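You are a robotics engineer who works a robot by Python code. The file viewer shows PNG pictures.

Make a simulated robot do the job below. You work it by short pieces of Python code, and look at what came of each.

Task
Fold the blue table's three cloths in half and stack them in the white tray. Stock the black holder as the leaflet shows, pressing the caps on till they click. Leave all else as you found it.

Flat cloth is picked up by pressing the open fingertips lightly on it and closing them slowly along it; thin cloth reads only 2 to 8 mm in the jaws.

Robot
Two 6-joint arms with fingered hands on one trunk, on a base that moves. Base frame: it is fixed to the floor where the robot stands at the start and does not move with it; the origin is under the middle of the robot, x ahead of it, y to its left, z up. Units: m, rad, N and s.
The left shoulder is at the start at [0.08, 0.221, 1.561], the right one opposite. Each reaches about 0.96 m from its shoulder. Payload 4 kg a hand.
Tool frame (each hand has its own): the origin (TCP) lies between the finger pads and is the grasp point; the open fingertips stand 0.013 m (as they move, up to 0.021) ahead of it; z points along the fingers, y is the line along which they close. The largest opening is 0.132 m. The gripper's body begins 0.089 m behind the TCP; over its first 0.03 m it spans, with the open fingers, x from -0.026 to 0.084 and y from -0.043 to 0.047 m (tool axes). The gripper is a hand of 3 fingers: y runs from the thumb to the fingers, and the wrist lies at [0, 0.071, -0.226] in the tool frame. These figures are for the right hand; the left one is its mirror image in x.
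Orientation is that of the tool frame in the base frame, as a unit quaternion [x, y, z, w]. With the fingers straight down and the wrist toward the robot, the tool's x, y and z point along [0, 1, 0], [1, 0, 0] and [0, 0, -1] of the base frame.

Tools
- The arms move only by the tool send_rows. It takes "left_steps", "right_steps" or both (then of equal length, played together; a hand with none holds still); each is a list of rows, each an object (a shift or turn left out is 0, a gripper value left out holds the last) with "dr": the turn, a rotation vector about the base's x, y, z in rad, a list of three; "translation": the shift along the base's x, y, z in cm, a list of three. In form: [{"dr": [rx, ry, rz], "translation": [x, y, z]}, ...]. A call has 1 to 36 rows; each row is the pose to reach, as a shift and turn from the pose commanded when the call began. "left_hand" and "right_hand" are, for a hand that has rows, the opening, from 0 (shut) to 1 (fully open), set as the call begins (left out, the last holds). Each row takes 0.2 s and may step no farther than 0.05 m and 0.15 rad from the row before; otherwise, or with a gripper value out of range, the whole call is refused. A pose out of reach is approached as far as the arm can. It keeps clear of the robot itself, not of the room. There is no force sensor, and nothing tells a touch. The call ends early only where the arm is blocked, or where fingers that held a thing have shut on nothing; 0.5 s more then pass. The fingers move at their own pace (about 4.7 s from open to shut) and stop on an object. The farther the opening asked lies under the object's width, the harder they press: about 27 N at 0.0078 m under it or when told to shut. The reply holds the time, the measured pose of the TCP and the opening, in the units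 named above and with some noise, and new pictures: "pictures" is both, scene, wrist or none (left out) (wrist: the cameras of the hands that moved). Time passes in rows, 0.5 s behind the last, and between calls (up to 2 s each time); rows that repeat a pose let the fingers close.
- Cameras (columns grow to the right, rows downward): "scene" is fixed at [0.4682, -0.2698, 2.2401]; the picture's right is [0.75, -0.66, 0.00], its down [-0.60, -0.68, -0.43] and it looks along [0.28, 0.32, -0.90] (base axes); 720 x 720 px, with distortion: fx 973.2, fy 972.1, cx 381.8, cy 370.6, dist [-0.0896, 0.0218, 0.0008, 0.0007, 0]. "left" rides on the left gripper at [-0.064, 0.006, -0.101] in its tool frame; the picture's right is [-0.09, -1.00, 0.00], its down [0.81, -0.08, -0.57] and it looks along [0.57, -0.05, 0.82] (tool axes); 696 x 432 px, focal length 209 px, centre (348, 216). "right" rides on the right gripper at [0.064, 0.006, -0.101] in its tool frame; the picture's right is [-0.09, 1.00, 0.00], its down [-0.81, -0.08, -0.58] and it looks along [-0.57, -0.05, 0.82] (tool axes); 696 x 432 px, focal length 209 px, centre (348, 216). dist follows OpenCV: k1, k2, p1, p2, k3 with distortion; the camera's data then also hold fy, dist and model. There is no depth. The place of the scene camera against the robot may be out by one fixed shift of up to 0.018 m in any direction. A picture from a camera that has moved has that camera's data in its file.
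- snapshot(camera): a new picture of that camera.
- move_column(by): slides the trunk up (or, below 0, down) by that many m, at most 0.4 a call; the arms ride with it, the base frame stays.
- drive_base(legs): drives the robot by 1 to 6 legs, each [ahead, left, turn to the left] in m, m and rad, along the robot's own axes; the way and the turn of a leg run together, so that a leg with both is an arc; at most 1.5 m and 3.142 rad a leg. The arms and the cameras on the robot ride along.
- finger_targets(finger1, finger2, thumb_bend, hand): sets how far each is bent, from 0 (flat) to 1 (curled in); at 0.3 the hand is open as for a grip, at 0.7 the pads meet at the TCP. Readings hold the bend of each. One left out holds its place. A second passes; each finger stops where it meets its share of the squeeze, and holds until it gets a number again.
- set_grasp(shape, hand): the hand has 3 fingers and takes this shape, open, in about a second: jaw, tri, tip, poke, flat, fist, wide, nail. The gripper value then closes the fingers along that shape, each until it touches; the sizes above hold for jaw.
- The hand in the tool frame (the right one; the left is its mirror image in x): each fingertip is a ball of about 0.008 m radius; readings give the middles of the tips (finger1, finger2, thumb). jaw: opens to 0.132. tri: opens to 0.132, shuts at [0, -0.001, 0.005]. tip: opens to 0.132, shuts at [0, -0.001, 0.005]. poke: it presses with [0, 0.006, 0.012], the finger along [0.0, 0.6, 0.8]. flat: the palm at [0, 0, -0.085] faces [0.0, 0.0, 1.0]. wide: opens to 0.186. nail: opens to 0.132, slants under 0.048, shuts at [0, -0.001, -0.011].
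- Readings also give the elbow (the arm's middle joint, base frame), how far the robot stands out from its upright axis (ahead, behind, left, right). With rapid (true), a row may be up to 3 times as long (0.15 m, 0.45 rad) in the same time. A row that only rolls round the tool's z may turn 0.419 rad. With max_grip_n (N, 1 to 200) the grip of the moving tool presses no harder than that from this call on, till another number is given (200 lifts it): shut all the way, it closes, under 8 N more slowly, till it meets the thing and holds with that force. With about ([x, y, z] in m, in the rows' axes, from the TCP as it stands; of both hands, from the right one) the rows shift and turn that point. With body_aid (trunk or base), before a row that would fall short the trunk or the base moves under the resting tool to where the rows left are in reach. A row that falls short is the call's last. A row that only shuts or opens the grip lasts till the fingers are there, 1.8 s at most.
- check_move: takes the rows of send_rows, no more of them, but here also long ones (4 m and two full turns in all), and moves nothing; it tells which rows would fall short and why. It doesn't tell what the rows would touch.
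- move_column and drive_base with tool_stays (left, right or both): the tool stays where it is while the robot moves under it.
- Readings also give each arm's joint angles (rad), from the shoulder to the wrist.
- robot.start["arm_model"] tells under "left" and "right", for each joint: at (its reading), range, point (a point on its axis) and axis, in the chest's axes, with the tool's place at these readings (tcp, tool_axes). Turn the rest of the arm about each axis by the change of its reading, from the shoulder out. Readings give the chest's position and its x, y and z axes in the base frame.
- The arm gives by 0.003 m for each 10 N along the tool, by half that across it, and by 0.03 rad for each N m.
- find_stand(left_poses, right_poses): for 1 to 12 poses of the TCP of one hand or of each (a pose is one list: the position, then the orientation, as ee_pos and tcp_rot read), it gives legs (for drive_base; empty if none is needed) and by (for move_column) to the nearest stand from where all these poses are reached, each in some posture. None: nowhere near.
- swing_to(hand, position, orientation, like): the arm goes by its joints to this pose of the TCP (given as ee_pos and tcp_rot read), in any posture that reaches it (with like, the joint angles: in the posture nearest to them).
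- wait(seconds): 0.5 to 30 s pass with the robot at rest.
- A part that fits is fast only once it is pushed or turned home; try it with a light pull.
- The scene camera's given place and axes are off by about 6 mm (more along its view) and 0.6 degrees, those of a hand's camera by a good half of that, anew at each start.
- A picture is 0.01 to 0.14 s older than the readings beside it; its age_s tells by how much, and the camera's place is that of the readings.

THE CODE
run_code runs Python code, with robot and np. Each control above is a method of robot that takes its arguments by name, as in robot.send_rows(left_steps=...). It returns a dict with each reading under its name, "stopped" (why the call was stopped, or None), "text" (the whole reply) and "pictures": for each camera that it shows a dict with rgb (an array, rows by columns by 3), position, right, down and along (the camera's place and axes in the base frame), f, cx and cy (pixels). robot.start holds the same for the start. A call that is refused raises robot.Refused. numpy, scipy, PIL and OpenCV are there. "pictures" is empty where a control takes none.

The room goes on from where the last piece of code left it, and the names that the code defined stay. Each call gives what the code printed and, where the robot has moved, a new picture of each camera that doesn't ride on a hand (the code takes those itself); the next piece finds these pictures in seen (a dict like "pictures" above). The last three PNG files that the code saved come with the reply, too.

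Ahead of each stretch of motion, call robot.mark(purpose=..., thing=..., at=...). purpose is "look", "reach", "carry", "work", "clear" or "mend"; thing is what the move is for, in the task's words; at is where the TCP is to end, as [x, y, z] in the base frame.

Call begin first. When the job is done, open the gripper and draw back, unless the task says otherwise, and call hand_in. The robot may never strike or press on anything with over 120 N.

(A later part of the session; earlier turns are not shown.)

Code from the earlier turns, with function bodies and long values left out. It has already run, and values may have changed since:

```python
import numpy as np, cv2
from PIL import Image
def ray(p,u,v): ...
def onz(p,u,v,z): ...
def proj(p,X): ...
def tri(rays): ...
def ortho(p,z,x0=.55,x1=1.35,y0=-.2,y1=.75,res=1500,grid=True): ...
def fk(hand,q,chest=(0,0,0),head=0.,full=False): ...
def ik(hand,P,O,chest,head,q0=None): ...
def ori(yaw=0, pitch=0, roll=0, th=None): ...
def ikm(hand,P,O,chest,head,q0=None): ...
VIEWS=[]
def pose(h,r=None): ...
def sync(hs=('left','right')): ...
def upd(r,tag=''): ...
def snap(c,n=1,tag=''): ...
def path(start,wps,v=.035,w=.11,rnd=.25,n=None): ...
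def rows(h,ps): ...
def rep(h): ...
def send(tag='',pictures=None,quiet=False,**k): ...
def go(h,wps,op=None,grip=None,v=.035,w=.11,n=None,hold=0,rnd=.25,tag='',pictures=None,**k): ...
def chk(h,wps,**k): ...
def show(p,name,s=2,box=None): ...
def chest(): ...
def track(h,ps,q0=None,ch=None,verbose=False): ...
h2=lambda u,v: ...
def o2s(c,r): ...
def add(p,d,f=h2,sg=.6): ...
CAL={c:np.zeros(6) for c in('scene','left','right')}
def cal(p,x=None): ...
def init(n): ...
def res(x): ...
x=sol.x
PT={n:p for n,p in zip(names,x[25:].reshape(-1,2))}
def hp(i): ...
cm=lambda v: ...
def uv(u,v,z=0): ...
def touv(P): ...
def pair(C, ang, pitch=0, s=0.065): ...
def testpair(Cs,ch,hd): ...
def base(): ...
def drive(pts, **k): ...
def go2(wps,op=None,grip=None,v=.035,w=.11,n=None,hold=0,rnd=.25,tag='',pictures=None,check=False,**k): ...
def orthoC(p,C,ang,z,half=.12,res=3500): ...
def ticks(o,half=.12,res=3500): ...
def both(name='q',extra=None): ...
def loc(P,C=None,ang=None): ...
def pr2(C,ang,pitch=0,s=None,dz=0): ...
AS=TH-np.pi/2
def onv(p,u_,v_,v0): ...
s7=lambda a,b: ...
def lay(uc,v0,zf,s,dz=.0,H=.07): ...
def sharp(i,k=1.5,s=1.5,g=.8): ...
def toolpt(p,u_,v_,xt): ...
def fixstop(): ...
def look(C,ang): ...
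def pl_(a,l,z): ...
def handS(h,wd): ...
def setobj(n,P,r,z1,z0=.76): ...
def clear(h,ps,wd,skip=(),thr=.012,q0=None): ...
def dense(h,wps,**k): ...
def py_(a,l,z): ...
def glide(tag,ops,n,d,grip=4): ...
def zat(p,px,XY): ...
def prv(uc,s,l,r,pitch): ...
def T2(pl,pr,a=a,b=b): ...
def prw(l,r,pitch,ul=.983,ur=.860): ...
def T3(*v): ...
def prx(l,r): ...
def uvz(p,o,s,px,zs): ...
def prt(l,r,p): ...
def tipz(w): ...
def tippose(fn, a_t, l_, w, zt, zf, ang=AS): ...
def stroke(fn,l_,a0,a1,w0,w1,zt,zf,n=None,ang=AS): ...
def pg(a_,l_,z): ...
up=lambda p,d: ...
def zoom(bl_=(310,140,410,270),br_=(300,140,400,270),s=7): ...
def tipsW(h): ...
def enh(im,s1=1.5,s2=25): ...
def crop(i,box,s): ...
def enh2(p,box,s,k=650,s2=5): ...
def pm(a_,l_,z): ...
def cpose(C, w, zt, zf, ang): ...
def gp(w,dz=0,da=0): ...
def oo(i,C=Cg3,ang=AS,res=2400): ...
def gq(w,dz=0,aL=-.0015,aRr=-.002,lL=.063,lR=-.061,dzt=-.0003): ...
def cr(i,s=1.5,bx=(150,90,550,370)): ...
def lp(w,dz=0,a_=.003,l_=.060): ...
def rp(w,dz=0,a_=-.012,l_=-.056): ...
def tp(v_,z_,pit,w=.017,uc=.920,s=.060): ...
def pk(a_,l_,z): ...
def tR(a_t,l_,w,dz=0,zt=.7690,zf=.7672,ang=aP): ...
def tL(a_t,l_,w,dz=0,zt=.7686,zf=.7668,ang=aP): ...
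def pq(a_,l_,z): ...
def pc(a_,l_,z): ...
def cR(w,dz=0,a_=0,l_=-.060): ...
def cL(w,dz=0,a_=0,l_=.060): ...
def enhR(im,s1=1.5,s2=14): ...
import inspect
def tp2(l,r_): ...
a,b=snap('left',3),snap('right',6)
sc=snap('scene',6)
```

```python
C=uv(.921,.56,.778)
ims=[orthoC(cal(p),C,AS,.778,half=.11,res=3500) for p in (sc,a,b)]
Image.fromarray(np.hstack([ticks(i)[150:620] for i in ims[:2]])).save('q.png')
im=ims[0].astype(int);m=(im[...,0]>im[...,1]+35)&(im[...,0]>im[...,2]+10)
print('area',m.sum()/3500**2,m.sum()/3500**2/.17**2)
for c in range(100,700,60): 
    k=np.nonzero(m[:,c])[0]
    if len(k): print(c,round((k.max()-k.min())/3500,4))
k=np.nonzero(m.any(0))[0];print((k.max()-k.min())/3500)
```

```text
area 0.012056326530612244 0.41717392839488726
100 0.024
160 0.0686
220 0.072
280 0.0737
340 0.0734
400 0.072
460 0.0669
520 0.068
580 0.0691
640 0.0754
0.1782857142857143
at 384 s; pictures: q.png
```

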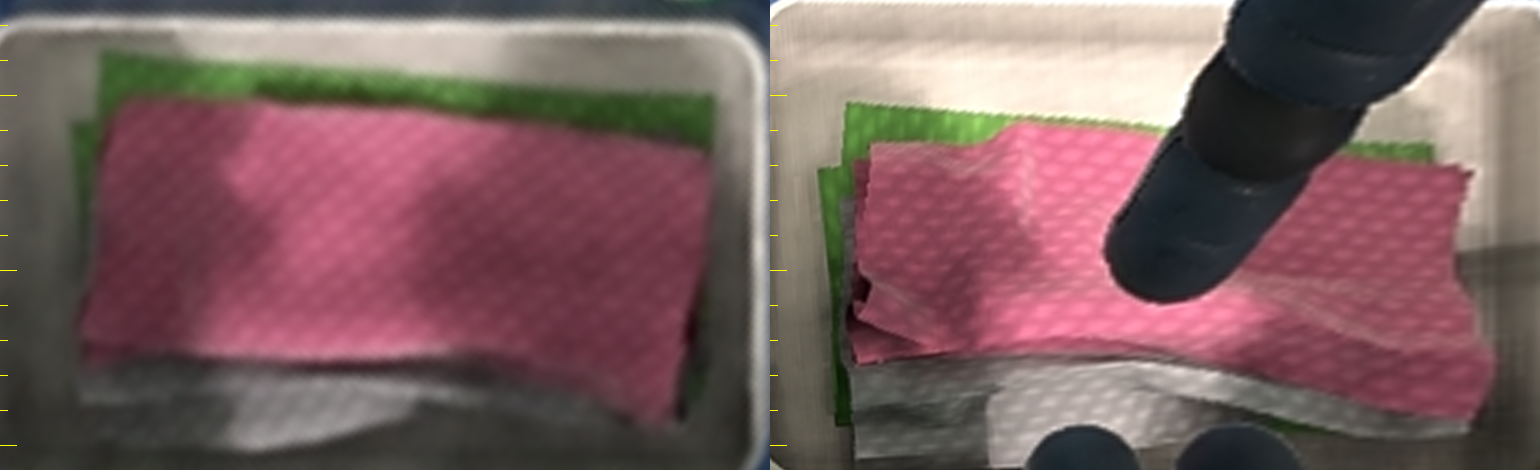

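```python
SC2=snap('scene',16)
src=np.float32([[466,8],[687,237],[588,377],[411,172]]);dst=np.float32([[0,0],[1500,0],[1500,1000],[0,1000]])
H=cv2.getPerspectiveTransform(src,dst)
Image.fromarray(cv2.warpPerspective(sharp(SC2['rgb']),H,(1500,1000),flags=cv2.INTER_LANCZOS4)).save('leaf.png')
show(sharp(SC2['rgb']),'s',4.5,(290,280,620,540))
print(len(VIEWS),[ (i,p['cam'],p.get('tag','')) for i,p in enumerate(VIEWS) if p.get('tag')])
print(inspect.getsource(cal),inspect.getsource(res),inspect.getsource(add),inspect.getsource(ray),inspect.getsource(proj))
print(PT)
```

```text
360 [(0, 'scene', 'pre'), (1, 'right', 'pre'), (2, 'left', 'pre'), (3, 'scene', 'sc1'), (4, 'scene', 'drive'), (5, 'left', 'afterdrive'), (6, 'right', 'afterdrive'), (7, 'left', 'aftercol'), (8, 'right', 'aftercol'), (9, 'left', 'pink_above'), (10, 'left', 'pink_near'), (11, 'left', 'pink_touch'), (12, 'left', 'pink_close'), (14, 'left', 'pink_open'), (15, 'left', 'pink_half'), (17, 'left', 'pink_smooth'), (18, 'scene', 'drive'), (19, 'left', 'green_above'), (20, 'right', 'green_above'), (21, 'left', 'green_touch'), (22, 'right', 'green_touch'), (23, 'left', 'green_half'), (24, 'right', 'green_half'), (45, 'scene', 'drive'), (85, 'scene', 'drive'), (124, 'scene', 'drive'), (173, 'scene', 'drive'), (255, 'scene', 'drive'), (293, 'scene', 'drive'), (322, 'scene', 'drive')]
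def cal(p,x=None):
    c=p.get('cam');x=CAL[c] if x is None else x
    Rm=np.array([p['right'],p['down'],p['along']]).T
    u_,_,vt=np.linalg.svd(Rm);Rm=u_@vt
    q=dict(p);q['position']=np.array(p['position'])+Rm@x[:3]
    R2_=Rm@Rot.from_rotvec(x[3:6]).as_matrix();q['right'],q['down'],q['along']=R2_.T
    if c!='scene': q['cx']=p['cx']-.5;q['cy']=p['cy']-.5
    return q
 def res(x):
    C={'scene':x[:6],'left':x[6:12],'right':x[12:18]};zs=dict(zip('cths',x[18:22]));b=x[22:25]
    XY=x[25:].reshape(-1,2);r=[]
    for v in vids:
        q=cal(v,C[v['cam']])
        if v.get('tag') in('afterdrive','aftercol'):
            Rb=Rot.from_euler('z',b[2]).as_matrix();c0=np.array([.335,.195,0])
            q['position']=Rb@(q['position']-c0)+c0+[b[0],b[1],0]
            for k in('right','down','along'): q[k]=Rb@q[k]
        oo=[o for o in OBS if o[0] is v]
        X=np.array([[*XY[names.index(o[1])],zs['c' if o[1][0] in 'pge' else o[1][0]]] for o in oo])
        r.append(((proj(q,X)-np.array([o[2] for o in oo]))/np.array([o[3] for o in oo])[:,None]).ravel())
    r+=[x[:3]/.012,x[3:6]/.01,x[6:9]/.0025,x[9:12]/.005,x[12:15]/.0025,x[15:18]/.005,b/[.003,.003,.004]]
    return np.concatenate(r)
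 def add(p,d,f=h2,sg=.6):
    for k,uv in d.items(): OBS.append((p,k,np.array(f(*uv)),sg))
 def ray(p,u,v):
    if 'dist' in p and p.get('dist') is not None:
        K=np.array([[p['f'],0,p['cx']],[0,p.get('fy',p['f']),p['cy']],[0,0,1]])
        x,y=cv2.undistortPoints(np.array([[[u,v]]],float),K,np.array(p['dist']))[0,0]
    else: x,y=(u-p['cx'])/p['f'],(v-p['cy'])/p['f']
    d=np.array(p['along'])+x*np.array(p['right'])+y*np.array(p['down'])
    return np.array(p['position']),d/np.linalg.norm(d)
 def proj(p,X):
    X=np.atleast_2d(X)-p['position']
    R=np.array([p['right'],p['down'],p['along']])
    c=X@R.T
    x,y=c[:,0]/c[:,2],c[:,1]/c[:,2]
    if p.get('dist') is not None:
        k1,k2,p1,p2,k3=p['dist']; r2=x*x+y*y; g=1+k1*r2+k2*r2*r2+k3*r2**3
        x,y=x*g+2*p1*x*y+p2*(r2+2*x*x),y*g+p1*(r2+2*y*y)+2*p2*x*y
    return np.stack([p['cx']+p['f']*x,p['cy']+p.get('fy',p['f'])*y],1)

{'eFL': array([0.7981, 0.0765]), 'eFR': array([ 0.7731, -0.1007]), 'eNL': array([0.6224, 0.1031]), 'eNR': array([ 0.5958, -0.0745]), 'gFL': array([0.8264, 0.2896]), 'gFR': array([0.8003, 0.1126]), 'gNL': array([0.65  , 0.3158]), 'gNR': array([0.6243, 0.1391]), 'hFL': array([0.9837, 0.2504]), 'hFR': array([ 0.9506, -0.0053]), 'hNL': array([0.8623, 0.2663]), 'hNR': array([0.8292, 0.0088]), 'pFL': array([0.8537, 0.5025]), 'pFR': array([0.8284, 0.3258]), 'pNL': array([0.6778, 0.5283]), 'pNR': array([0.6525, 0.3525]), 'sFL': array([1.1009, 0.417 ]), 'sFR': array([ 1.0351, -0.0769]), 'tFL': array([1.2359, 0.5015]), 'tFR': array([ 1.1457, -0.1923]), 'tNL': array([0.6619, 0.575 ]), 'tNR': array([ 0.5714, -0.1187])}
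at 384 s; pictures: leaf.png, s.png
```

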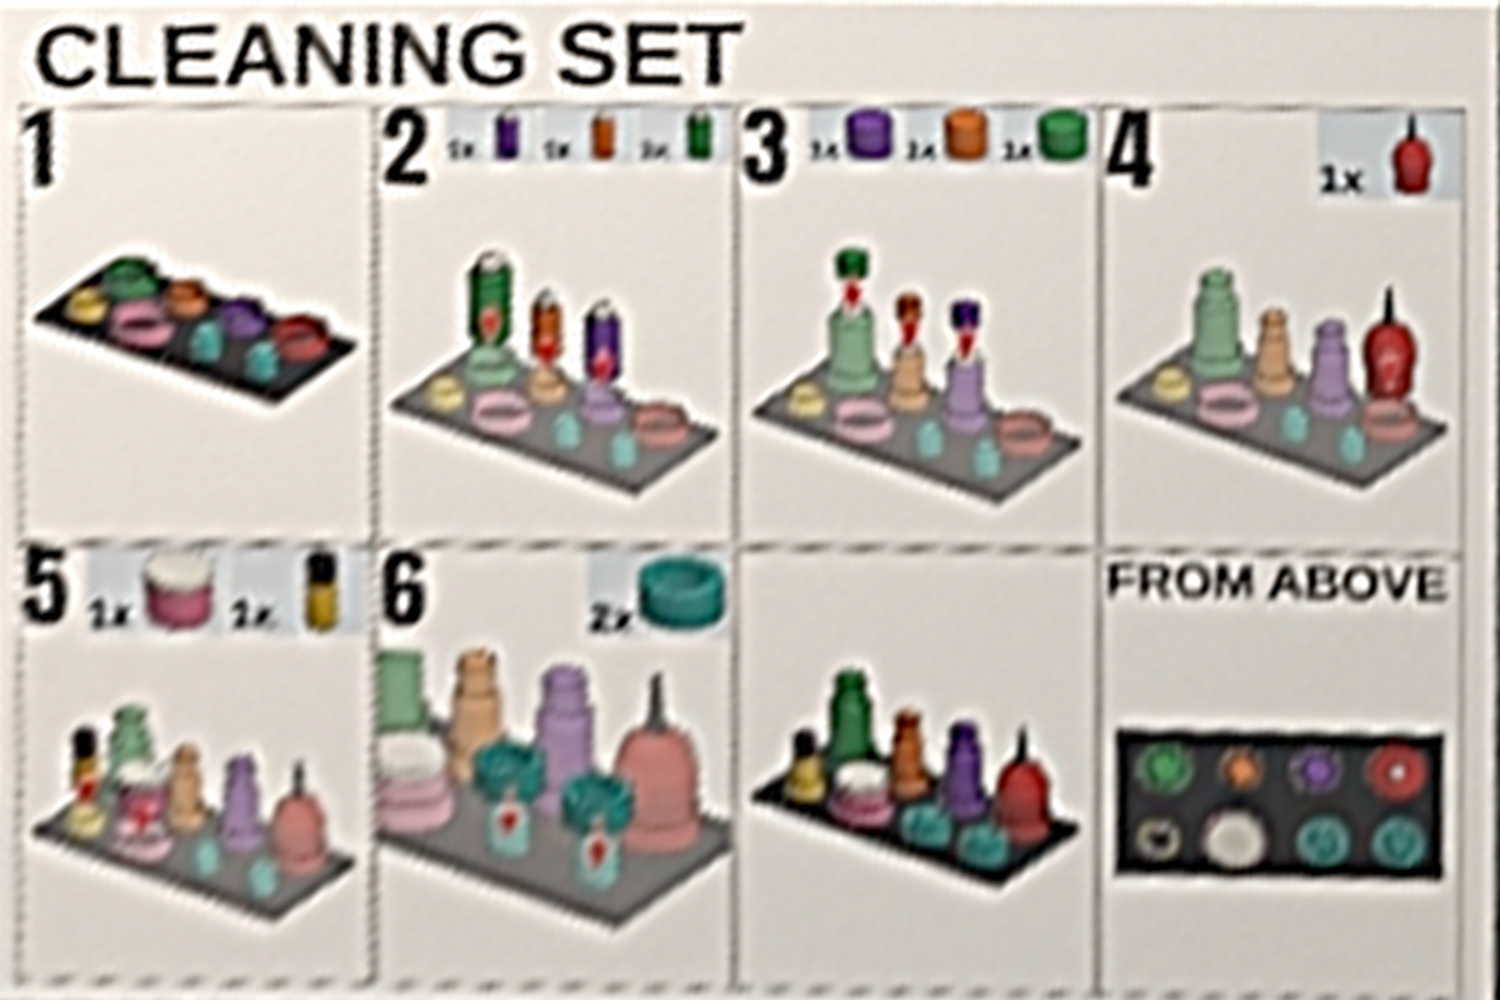

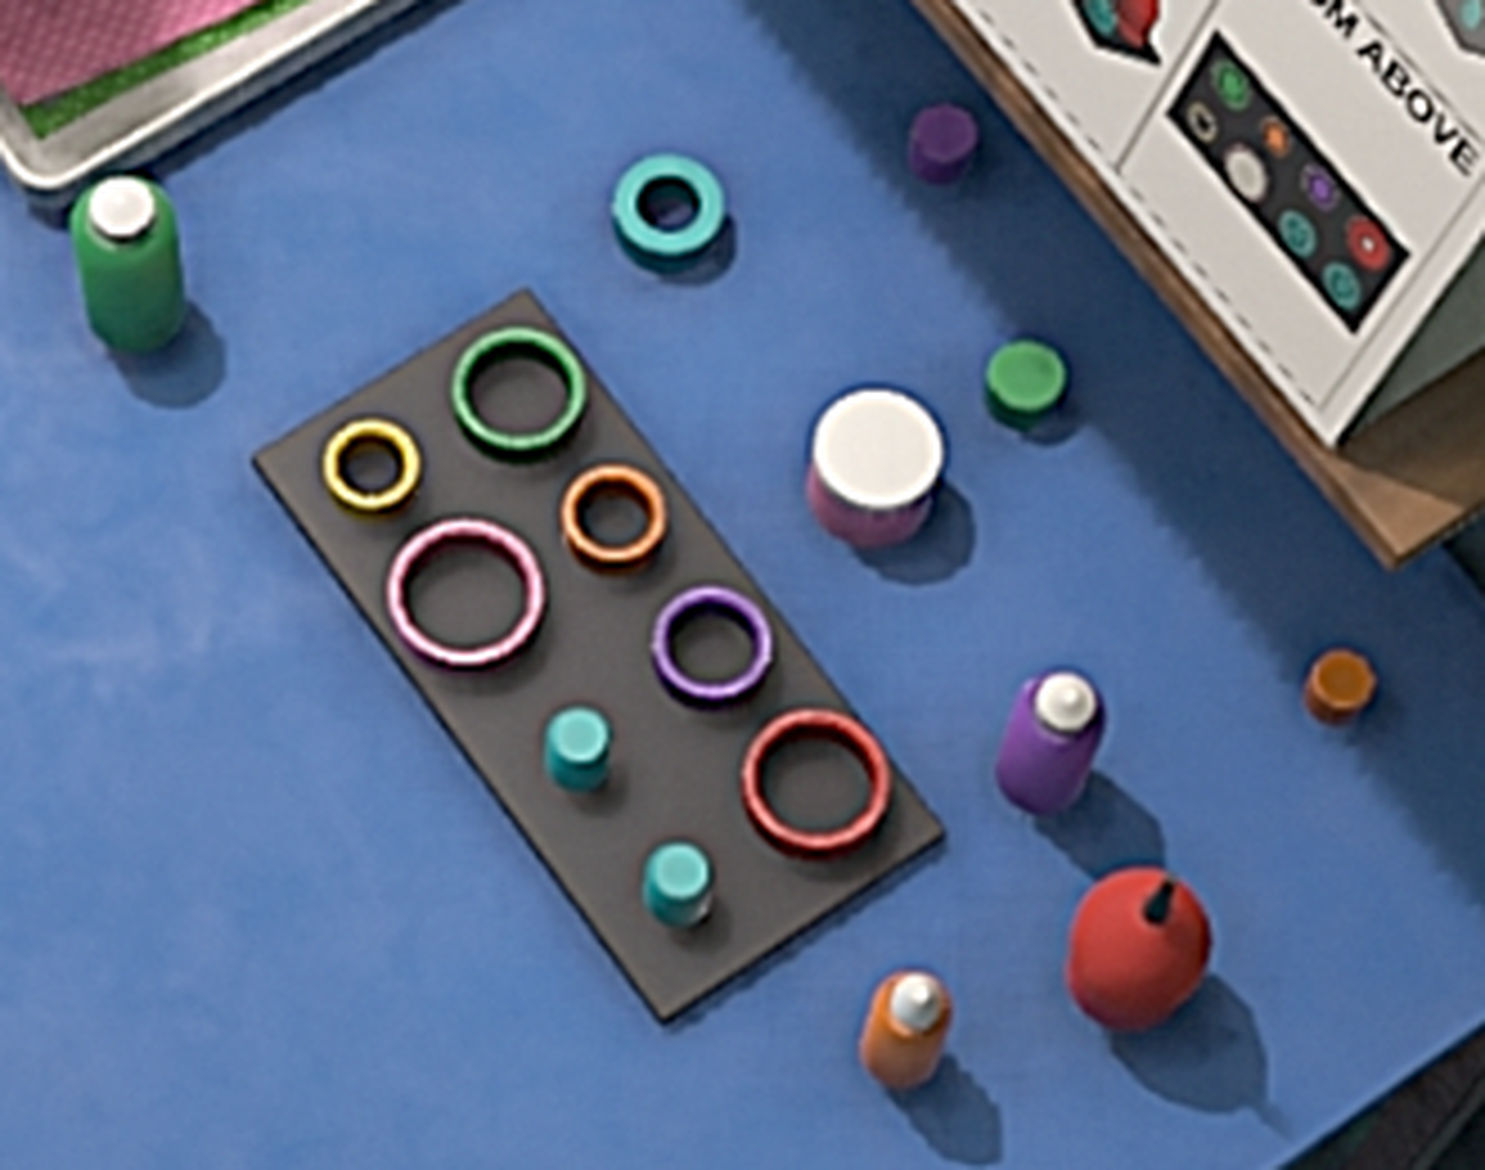

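```python
def bestviews(P,n=12,sep=.03,cams=('left','right'),idx=None):
    out=[]
    for i,p in enumerate(VIEWS):
        if p['cam'] not in cams or (idx is not None and i not in idx): continue
        q=cal(p);d=np.array(P)-q['position']
        if d@q['along']<=0.02: continue
        w=proj(q,P)[0]
        if 25<w[0]<671 and 20<w[1]<412: out.append((float(d@q['along']),i,p['cam'],w.round().tolist(),touv(q['position']).round(3).tolist(),round(float(q['position'][2]),3),q['position']))
    out.sort(key=lambda x:np.linalg.norm(x[-1]-P));keep=[]
    for o in out:
        if all(np.linalg.norm(o[-1]-k[-1])>sep for k in keep): keep.append(o)
    return keep[:n]
for o in bestviews(uv(.884,.24,.77),30,.04): print(round(o[0],3),o[1:-1])
print(CAL, [ (k,np.round(v,4)) for k,v in zip(range(25),x[:25])] if 'x' in globals() and np.ndim(x)==1 and len(x)>25 else '')
```

```text
0.117 (190, 'left', [475.0, 44.0], [0.866, 0.311], 0.92)
0.142 (19, 'left', [638.0, 50.0], [0.687, 0.216], 0.95)
0.246 (191, 'right', [337.0, 355.0], [0.611, 0.268], 0.882)
0.183 (43, 'left', [590.0, 62.0], [0.672, 0.214], 0.997)
0.266 (113, 'right', [326.0, 369.0], [0.577, 0.302], 0.878)
0.212 (150, 'right', [73.0, 207.0], [0.796, 0.538], 0.933)
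0.297 (184, 'right', [308.0, 350.0], [0.564, 0.352], 0.883)
0.251 (39, 'right', [191.0, 362.0], [0.682, -0.038], 0.877)
0.258 (149, 'left', [564.0, 257.0], [1.048, 0.533], 0.936)
0.222 (15, 'left', [84.0, 334.0], [0.635, 0.507], 0.875)
0.212 (154, 'left', [655.0, 303.0], [1.048, 0.569], 0.891)
0.299 (333, 'right', [178.0, 168.0], [0.793, 0.575], 0.951)
0.325 (20, 'right', [240.0, 308.0], [0.682, -0.043], 0.953)
0.236 (348, 'right', [66.0, 200.0], [0.793, 0.602], 0.902)
0.375 (253, 'right', [317.0, 287.0], [0.57, 0.338], 0.997)
0.277 (9, 'left', [136.0, 282.0], [0.634, 0.508], 0.94)
0.338 (332, 'left', [496.0, 208.0], [1.046, 0.578], 0.948)
0.281 (74, 'right', [188.0, 377.0], [0.57, 0.49], 0.878)
0.294 (50, 'right', [141.0, 171.0], [0.792, 0.636], 0.873)
0.243 (46, 'left', [638.0, 169.0], [0.941, 0.588], 0.997)
0.264 (54, 'left', [603.0, 254.0], [1.045, 0.611], 0.884)
0.362 (44, 'right', [241.0, 278.0], [0.674, -0.038], 1.005)
0.36 (175, 'right', [257.0, 308.0], [0.564, 0.426], 0.974)
0.416 (123, 'right', [314.0, 270.0], [0.565, 0.337], 1.049)
0.282 (72, 'right', [155.0, 378.0], [0.573, 0.535], 0.878)
0.27 (357, 'right', [71.0, 193.0], [0.788, 0.626], 0.977)
0.347 (7, 'left', [180.0, 168.0], [0.618, 0.5], 1.025)
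0.317 (47, 'right', [135.0, 245.0], [0.689, 0.578], 1.005)
0.267 (56, 'left', [636.0, 253.0], [1.043, 0.635], 0.94)
0.359 (171, 'left', [518.0, 207.0], [1.05, 0.656], 0.889)
{'scene': array([ 0.0055, -0.0148,  0.0177, -0.0164, -0.0016,  0.0085]), 'left': array([-0.0031,  0.0001,  0.0014,  0.0023,  0.0012,  0.0017]), 'right': array([ 0.0002,  0.0007, -0.0019,  0.0033,  0.0016,  0.0001])} [(0, np.float64(0.0055)), (1, np.float64(-0.0148)), (2, np.float64(0.0177)), (3, np.float64(-0.0164)), (4, np.float64(-0.0016)), (5, np.float64(0.0085)), (6, np.float64(-0.0031)), (7, np.float64(0.0001)), (8, np.float64(0.0014)), (9, np.float64(0.0023)), (10, np.float64(0.0012)), (11, np.float64(0.0017)), (12, np.float64(0.0002)), (13, np.float64(0.0007)), (14, np.float64(-0.0019)), (15, np.float64(0.0033)), (16, np.float64(0.0016)), (17, np.float64(0.0001)), (18, np.float64(0.7631)), (19, np.float64(0.7601)), (20, np.float64(0.7665)), (21, np.float64(1.0104)), (22, np.float64(0.001)), (23, np.float64(-0.0006)), (24, np.float64(0.0001))]
at 384 s; pictures: none, as the robot has not moved
```

```python
def crop(p,P,half,out=400):
    q=cal(p);w=proj(q,P)[0];d=(np.array(P)-q['position'])
    # virtual camera aimed at P
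    al=d/np.linalg.norm(d);r_=np.cross(al,[0,0,1.]);r_/=np.linalg.norm(r_);dn=np.cross(al,r_)
    t=np.linspace(-half,half,out);A_,B_=np.meshgrid(t,t)
    X=np.array(P)+A_.reshape(-1,1)*r_+B_.reshape(-1,1)*dn
    w=proj(q,X).reshape(out,out,2).astype(np.float32)
    return cv2.remap(np.ascontiguousarray(p['rgb']),w[...,0],w[...,1],cv2.INTER_CUBIC)
Hc=uv(.90,.22,.78)
ids=[190,19,191,43,150,39,149,15]
Image.fromarray(np.vstack([np.hstack([crop(VIEWS[i],Hc,.17,450) for i in ids[k:k+4]]) for k in(0,4)])).save('q.png')
show(VIEWS[190],'s',2.2)
```

```text
at 384 s; pictures: q.png, s.png
```

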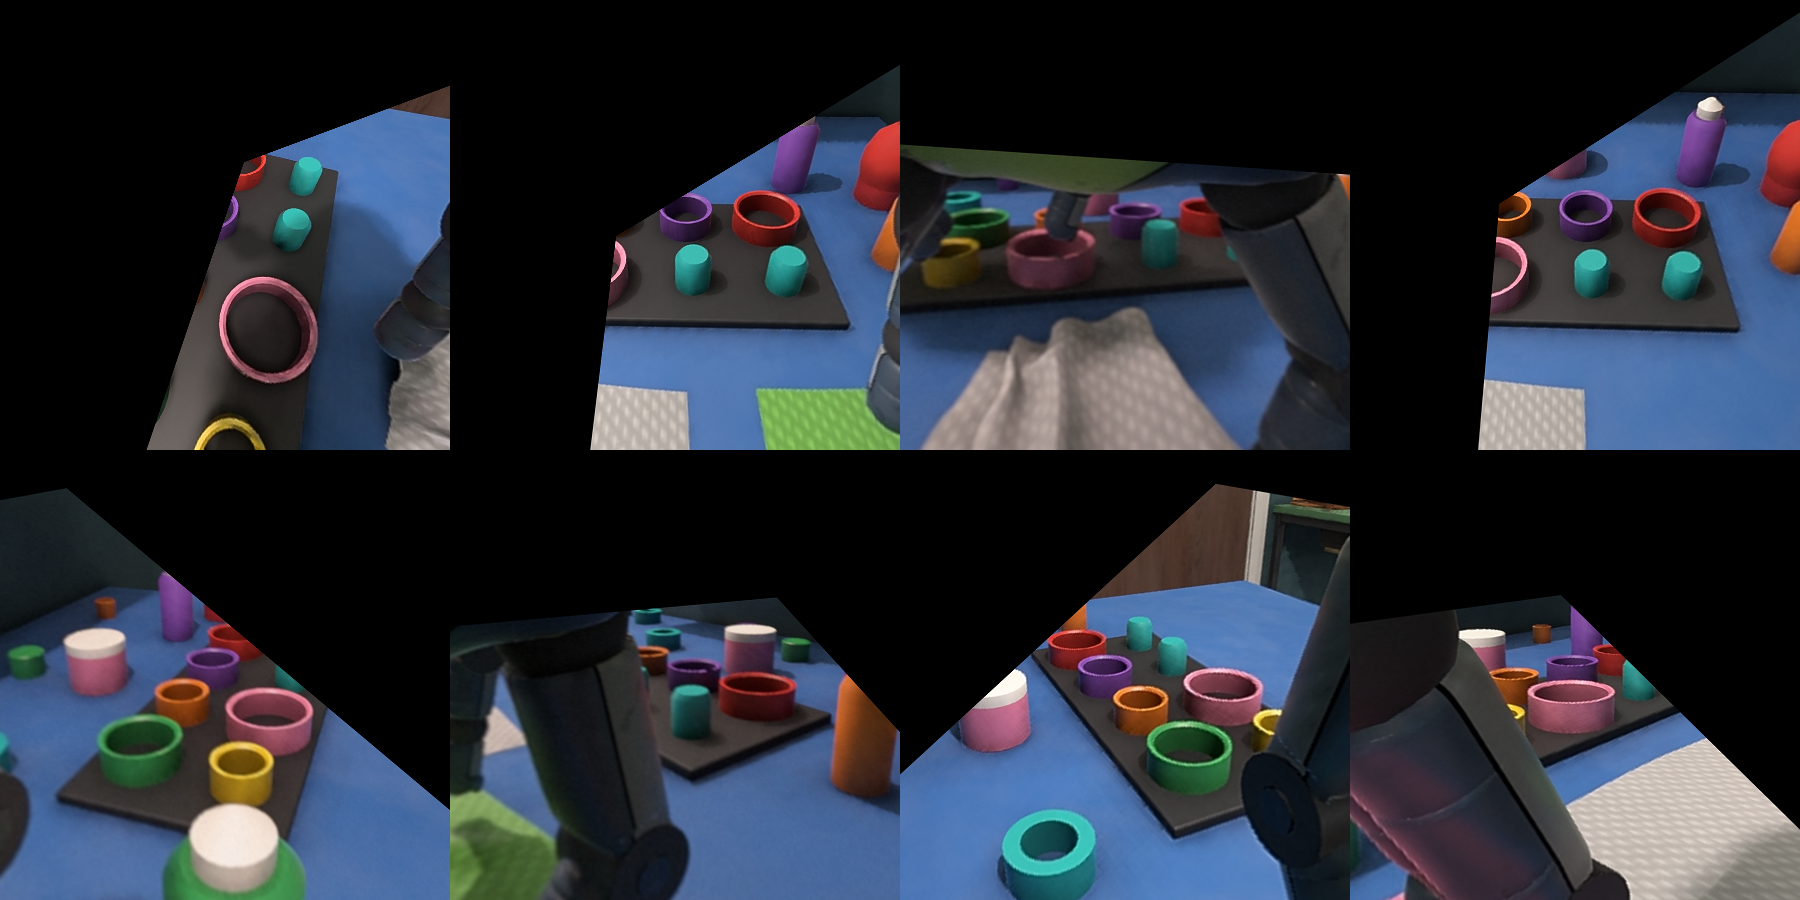

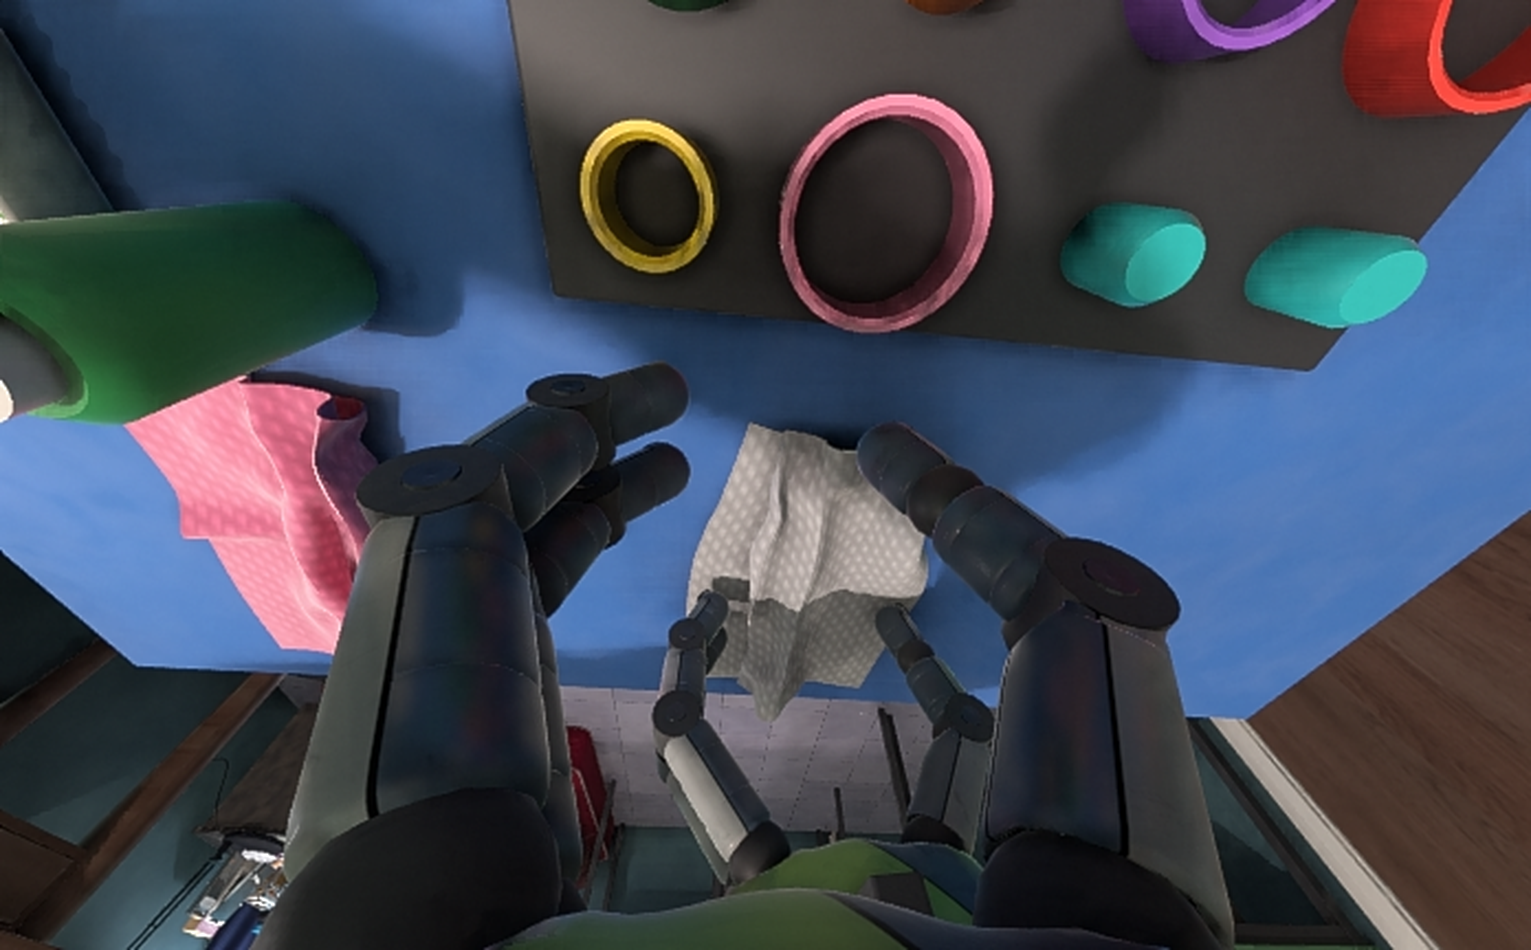

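```python
def huefrac(p,P,half,col):
    im=crop(p,P,half,24).astype(float);hsv=cv2.cvtColor(im.astype(np.uint8),cv2.COLOR_RGB2HSV)
    dh=np.abs((hsv[...,0].astype(int)-col+90)%180-90)
    return ((dh<12)&(hsv[...,1]>70)&(hsv[...,2]>35)).mean(),(im.sum(2)==0).mean()
ITEMS={'gbottle':((.8206,.4426,.81),.06,66),'pbottle':((.982,.107,.805),.055,135),'obottle':((.882,.0565,.80),.055,12),'blower':((.959,.033,.815),.07,178),'jar':((1.001,.232,.782),.04,166),'vial':((1.1105,.596,.79),.04,23),'ring1':((1.0065,.363,.77),.035,88),'ring2':((1.096,.514,.77),.035,88),'pcap':((1.106,.327,.77),.028,135),'gcap':((1.071,.231,.77),.028,66),'ocap':((1.090,.073,.77),.028,12)}
def goodviews(n,k=5,sep=.05):
    (u_,v_,z_),half,col=ITEMS[n];P=uv(u_,v_,z_);c=[]
    for o in bestviews(P,120,.012):
        f,blk=huefrac(VIEWS[o[1]],P,half,col);c.append((o[1],f,blk,o[0]/np.linalg.norm(o[-1]-P)**.0,o[-1]))
    fm=np.percentile([x[1] for x in c],85);c=[x for x in c if x[1]>.7*fm and x[2]<.25];c.sort(key=lambda x:x[3]);keep=[]
    for x in c:
        if all(np.linalg.norm(x[-1]-y[-1])>sep for y in keep): keep.append(x)
    return [x[0] for x in keep[:k]]
GV={n:goodviews(n,6) for n in ITEMS};print(GV)
def strip(n,out=300):
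    (u_,v_,z_),half,col=ITEMS[n];P=uv(u_,v_,z_)
    ims=[crop(VIEWS[i],P,half,out) for i in GV[n]];ims+=[np.zeros((out,out,3),np.uint8)]*(6-len(ims));return np.hstack(ims)
Image.fromarray(np.vstack([strip(n) for n in['gbottle','pbottle','obottle','blower']])).save('q.png')
Image.fromarray(np.vstack([strip(n) for n in['jar','vial','ring1','ring2']])).save('s.png')
Image.fromarray(np.vstack([strip(n) for n in['pcap','gcap','ocap']])).save('t.png')
```

```text
{'gbottle': [348, 150, 270, 278, 9, 46], 'pbottle': [43, 125, 9, 315, 47, 126], 'obottle': [21, 20, 44, 43, 278, 7], 'blower': [125, 49, 345, 7, 126, 274], 'jar': [162, 39, 344, 125, 150, 57], 'vial': [162, 50, 57, 9, 309, 7], 'ring1': [54, 149, 56, 354, 57, 39], 'ring2': [142, 57, 9, 47, 274, 317], 'pcap': [171, 168, 142, 126, 20, 278], 'gcap': [259, 125, 155, 142, 57, 44], 'ocap': [125, 44, 128, 15, 150, 57]}
at 384 s; pictures: q.png, s.png, t.png
```

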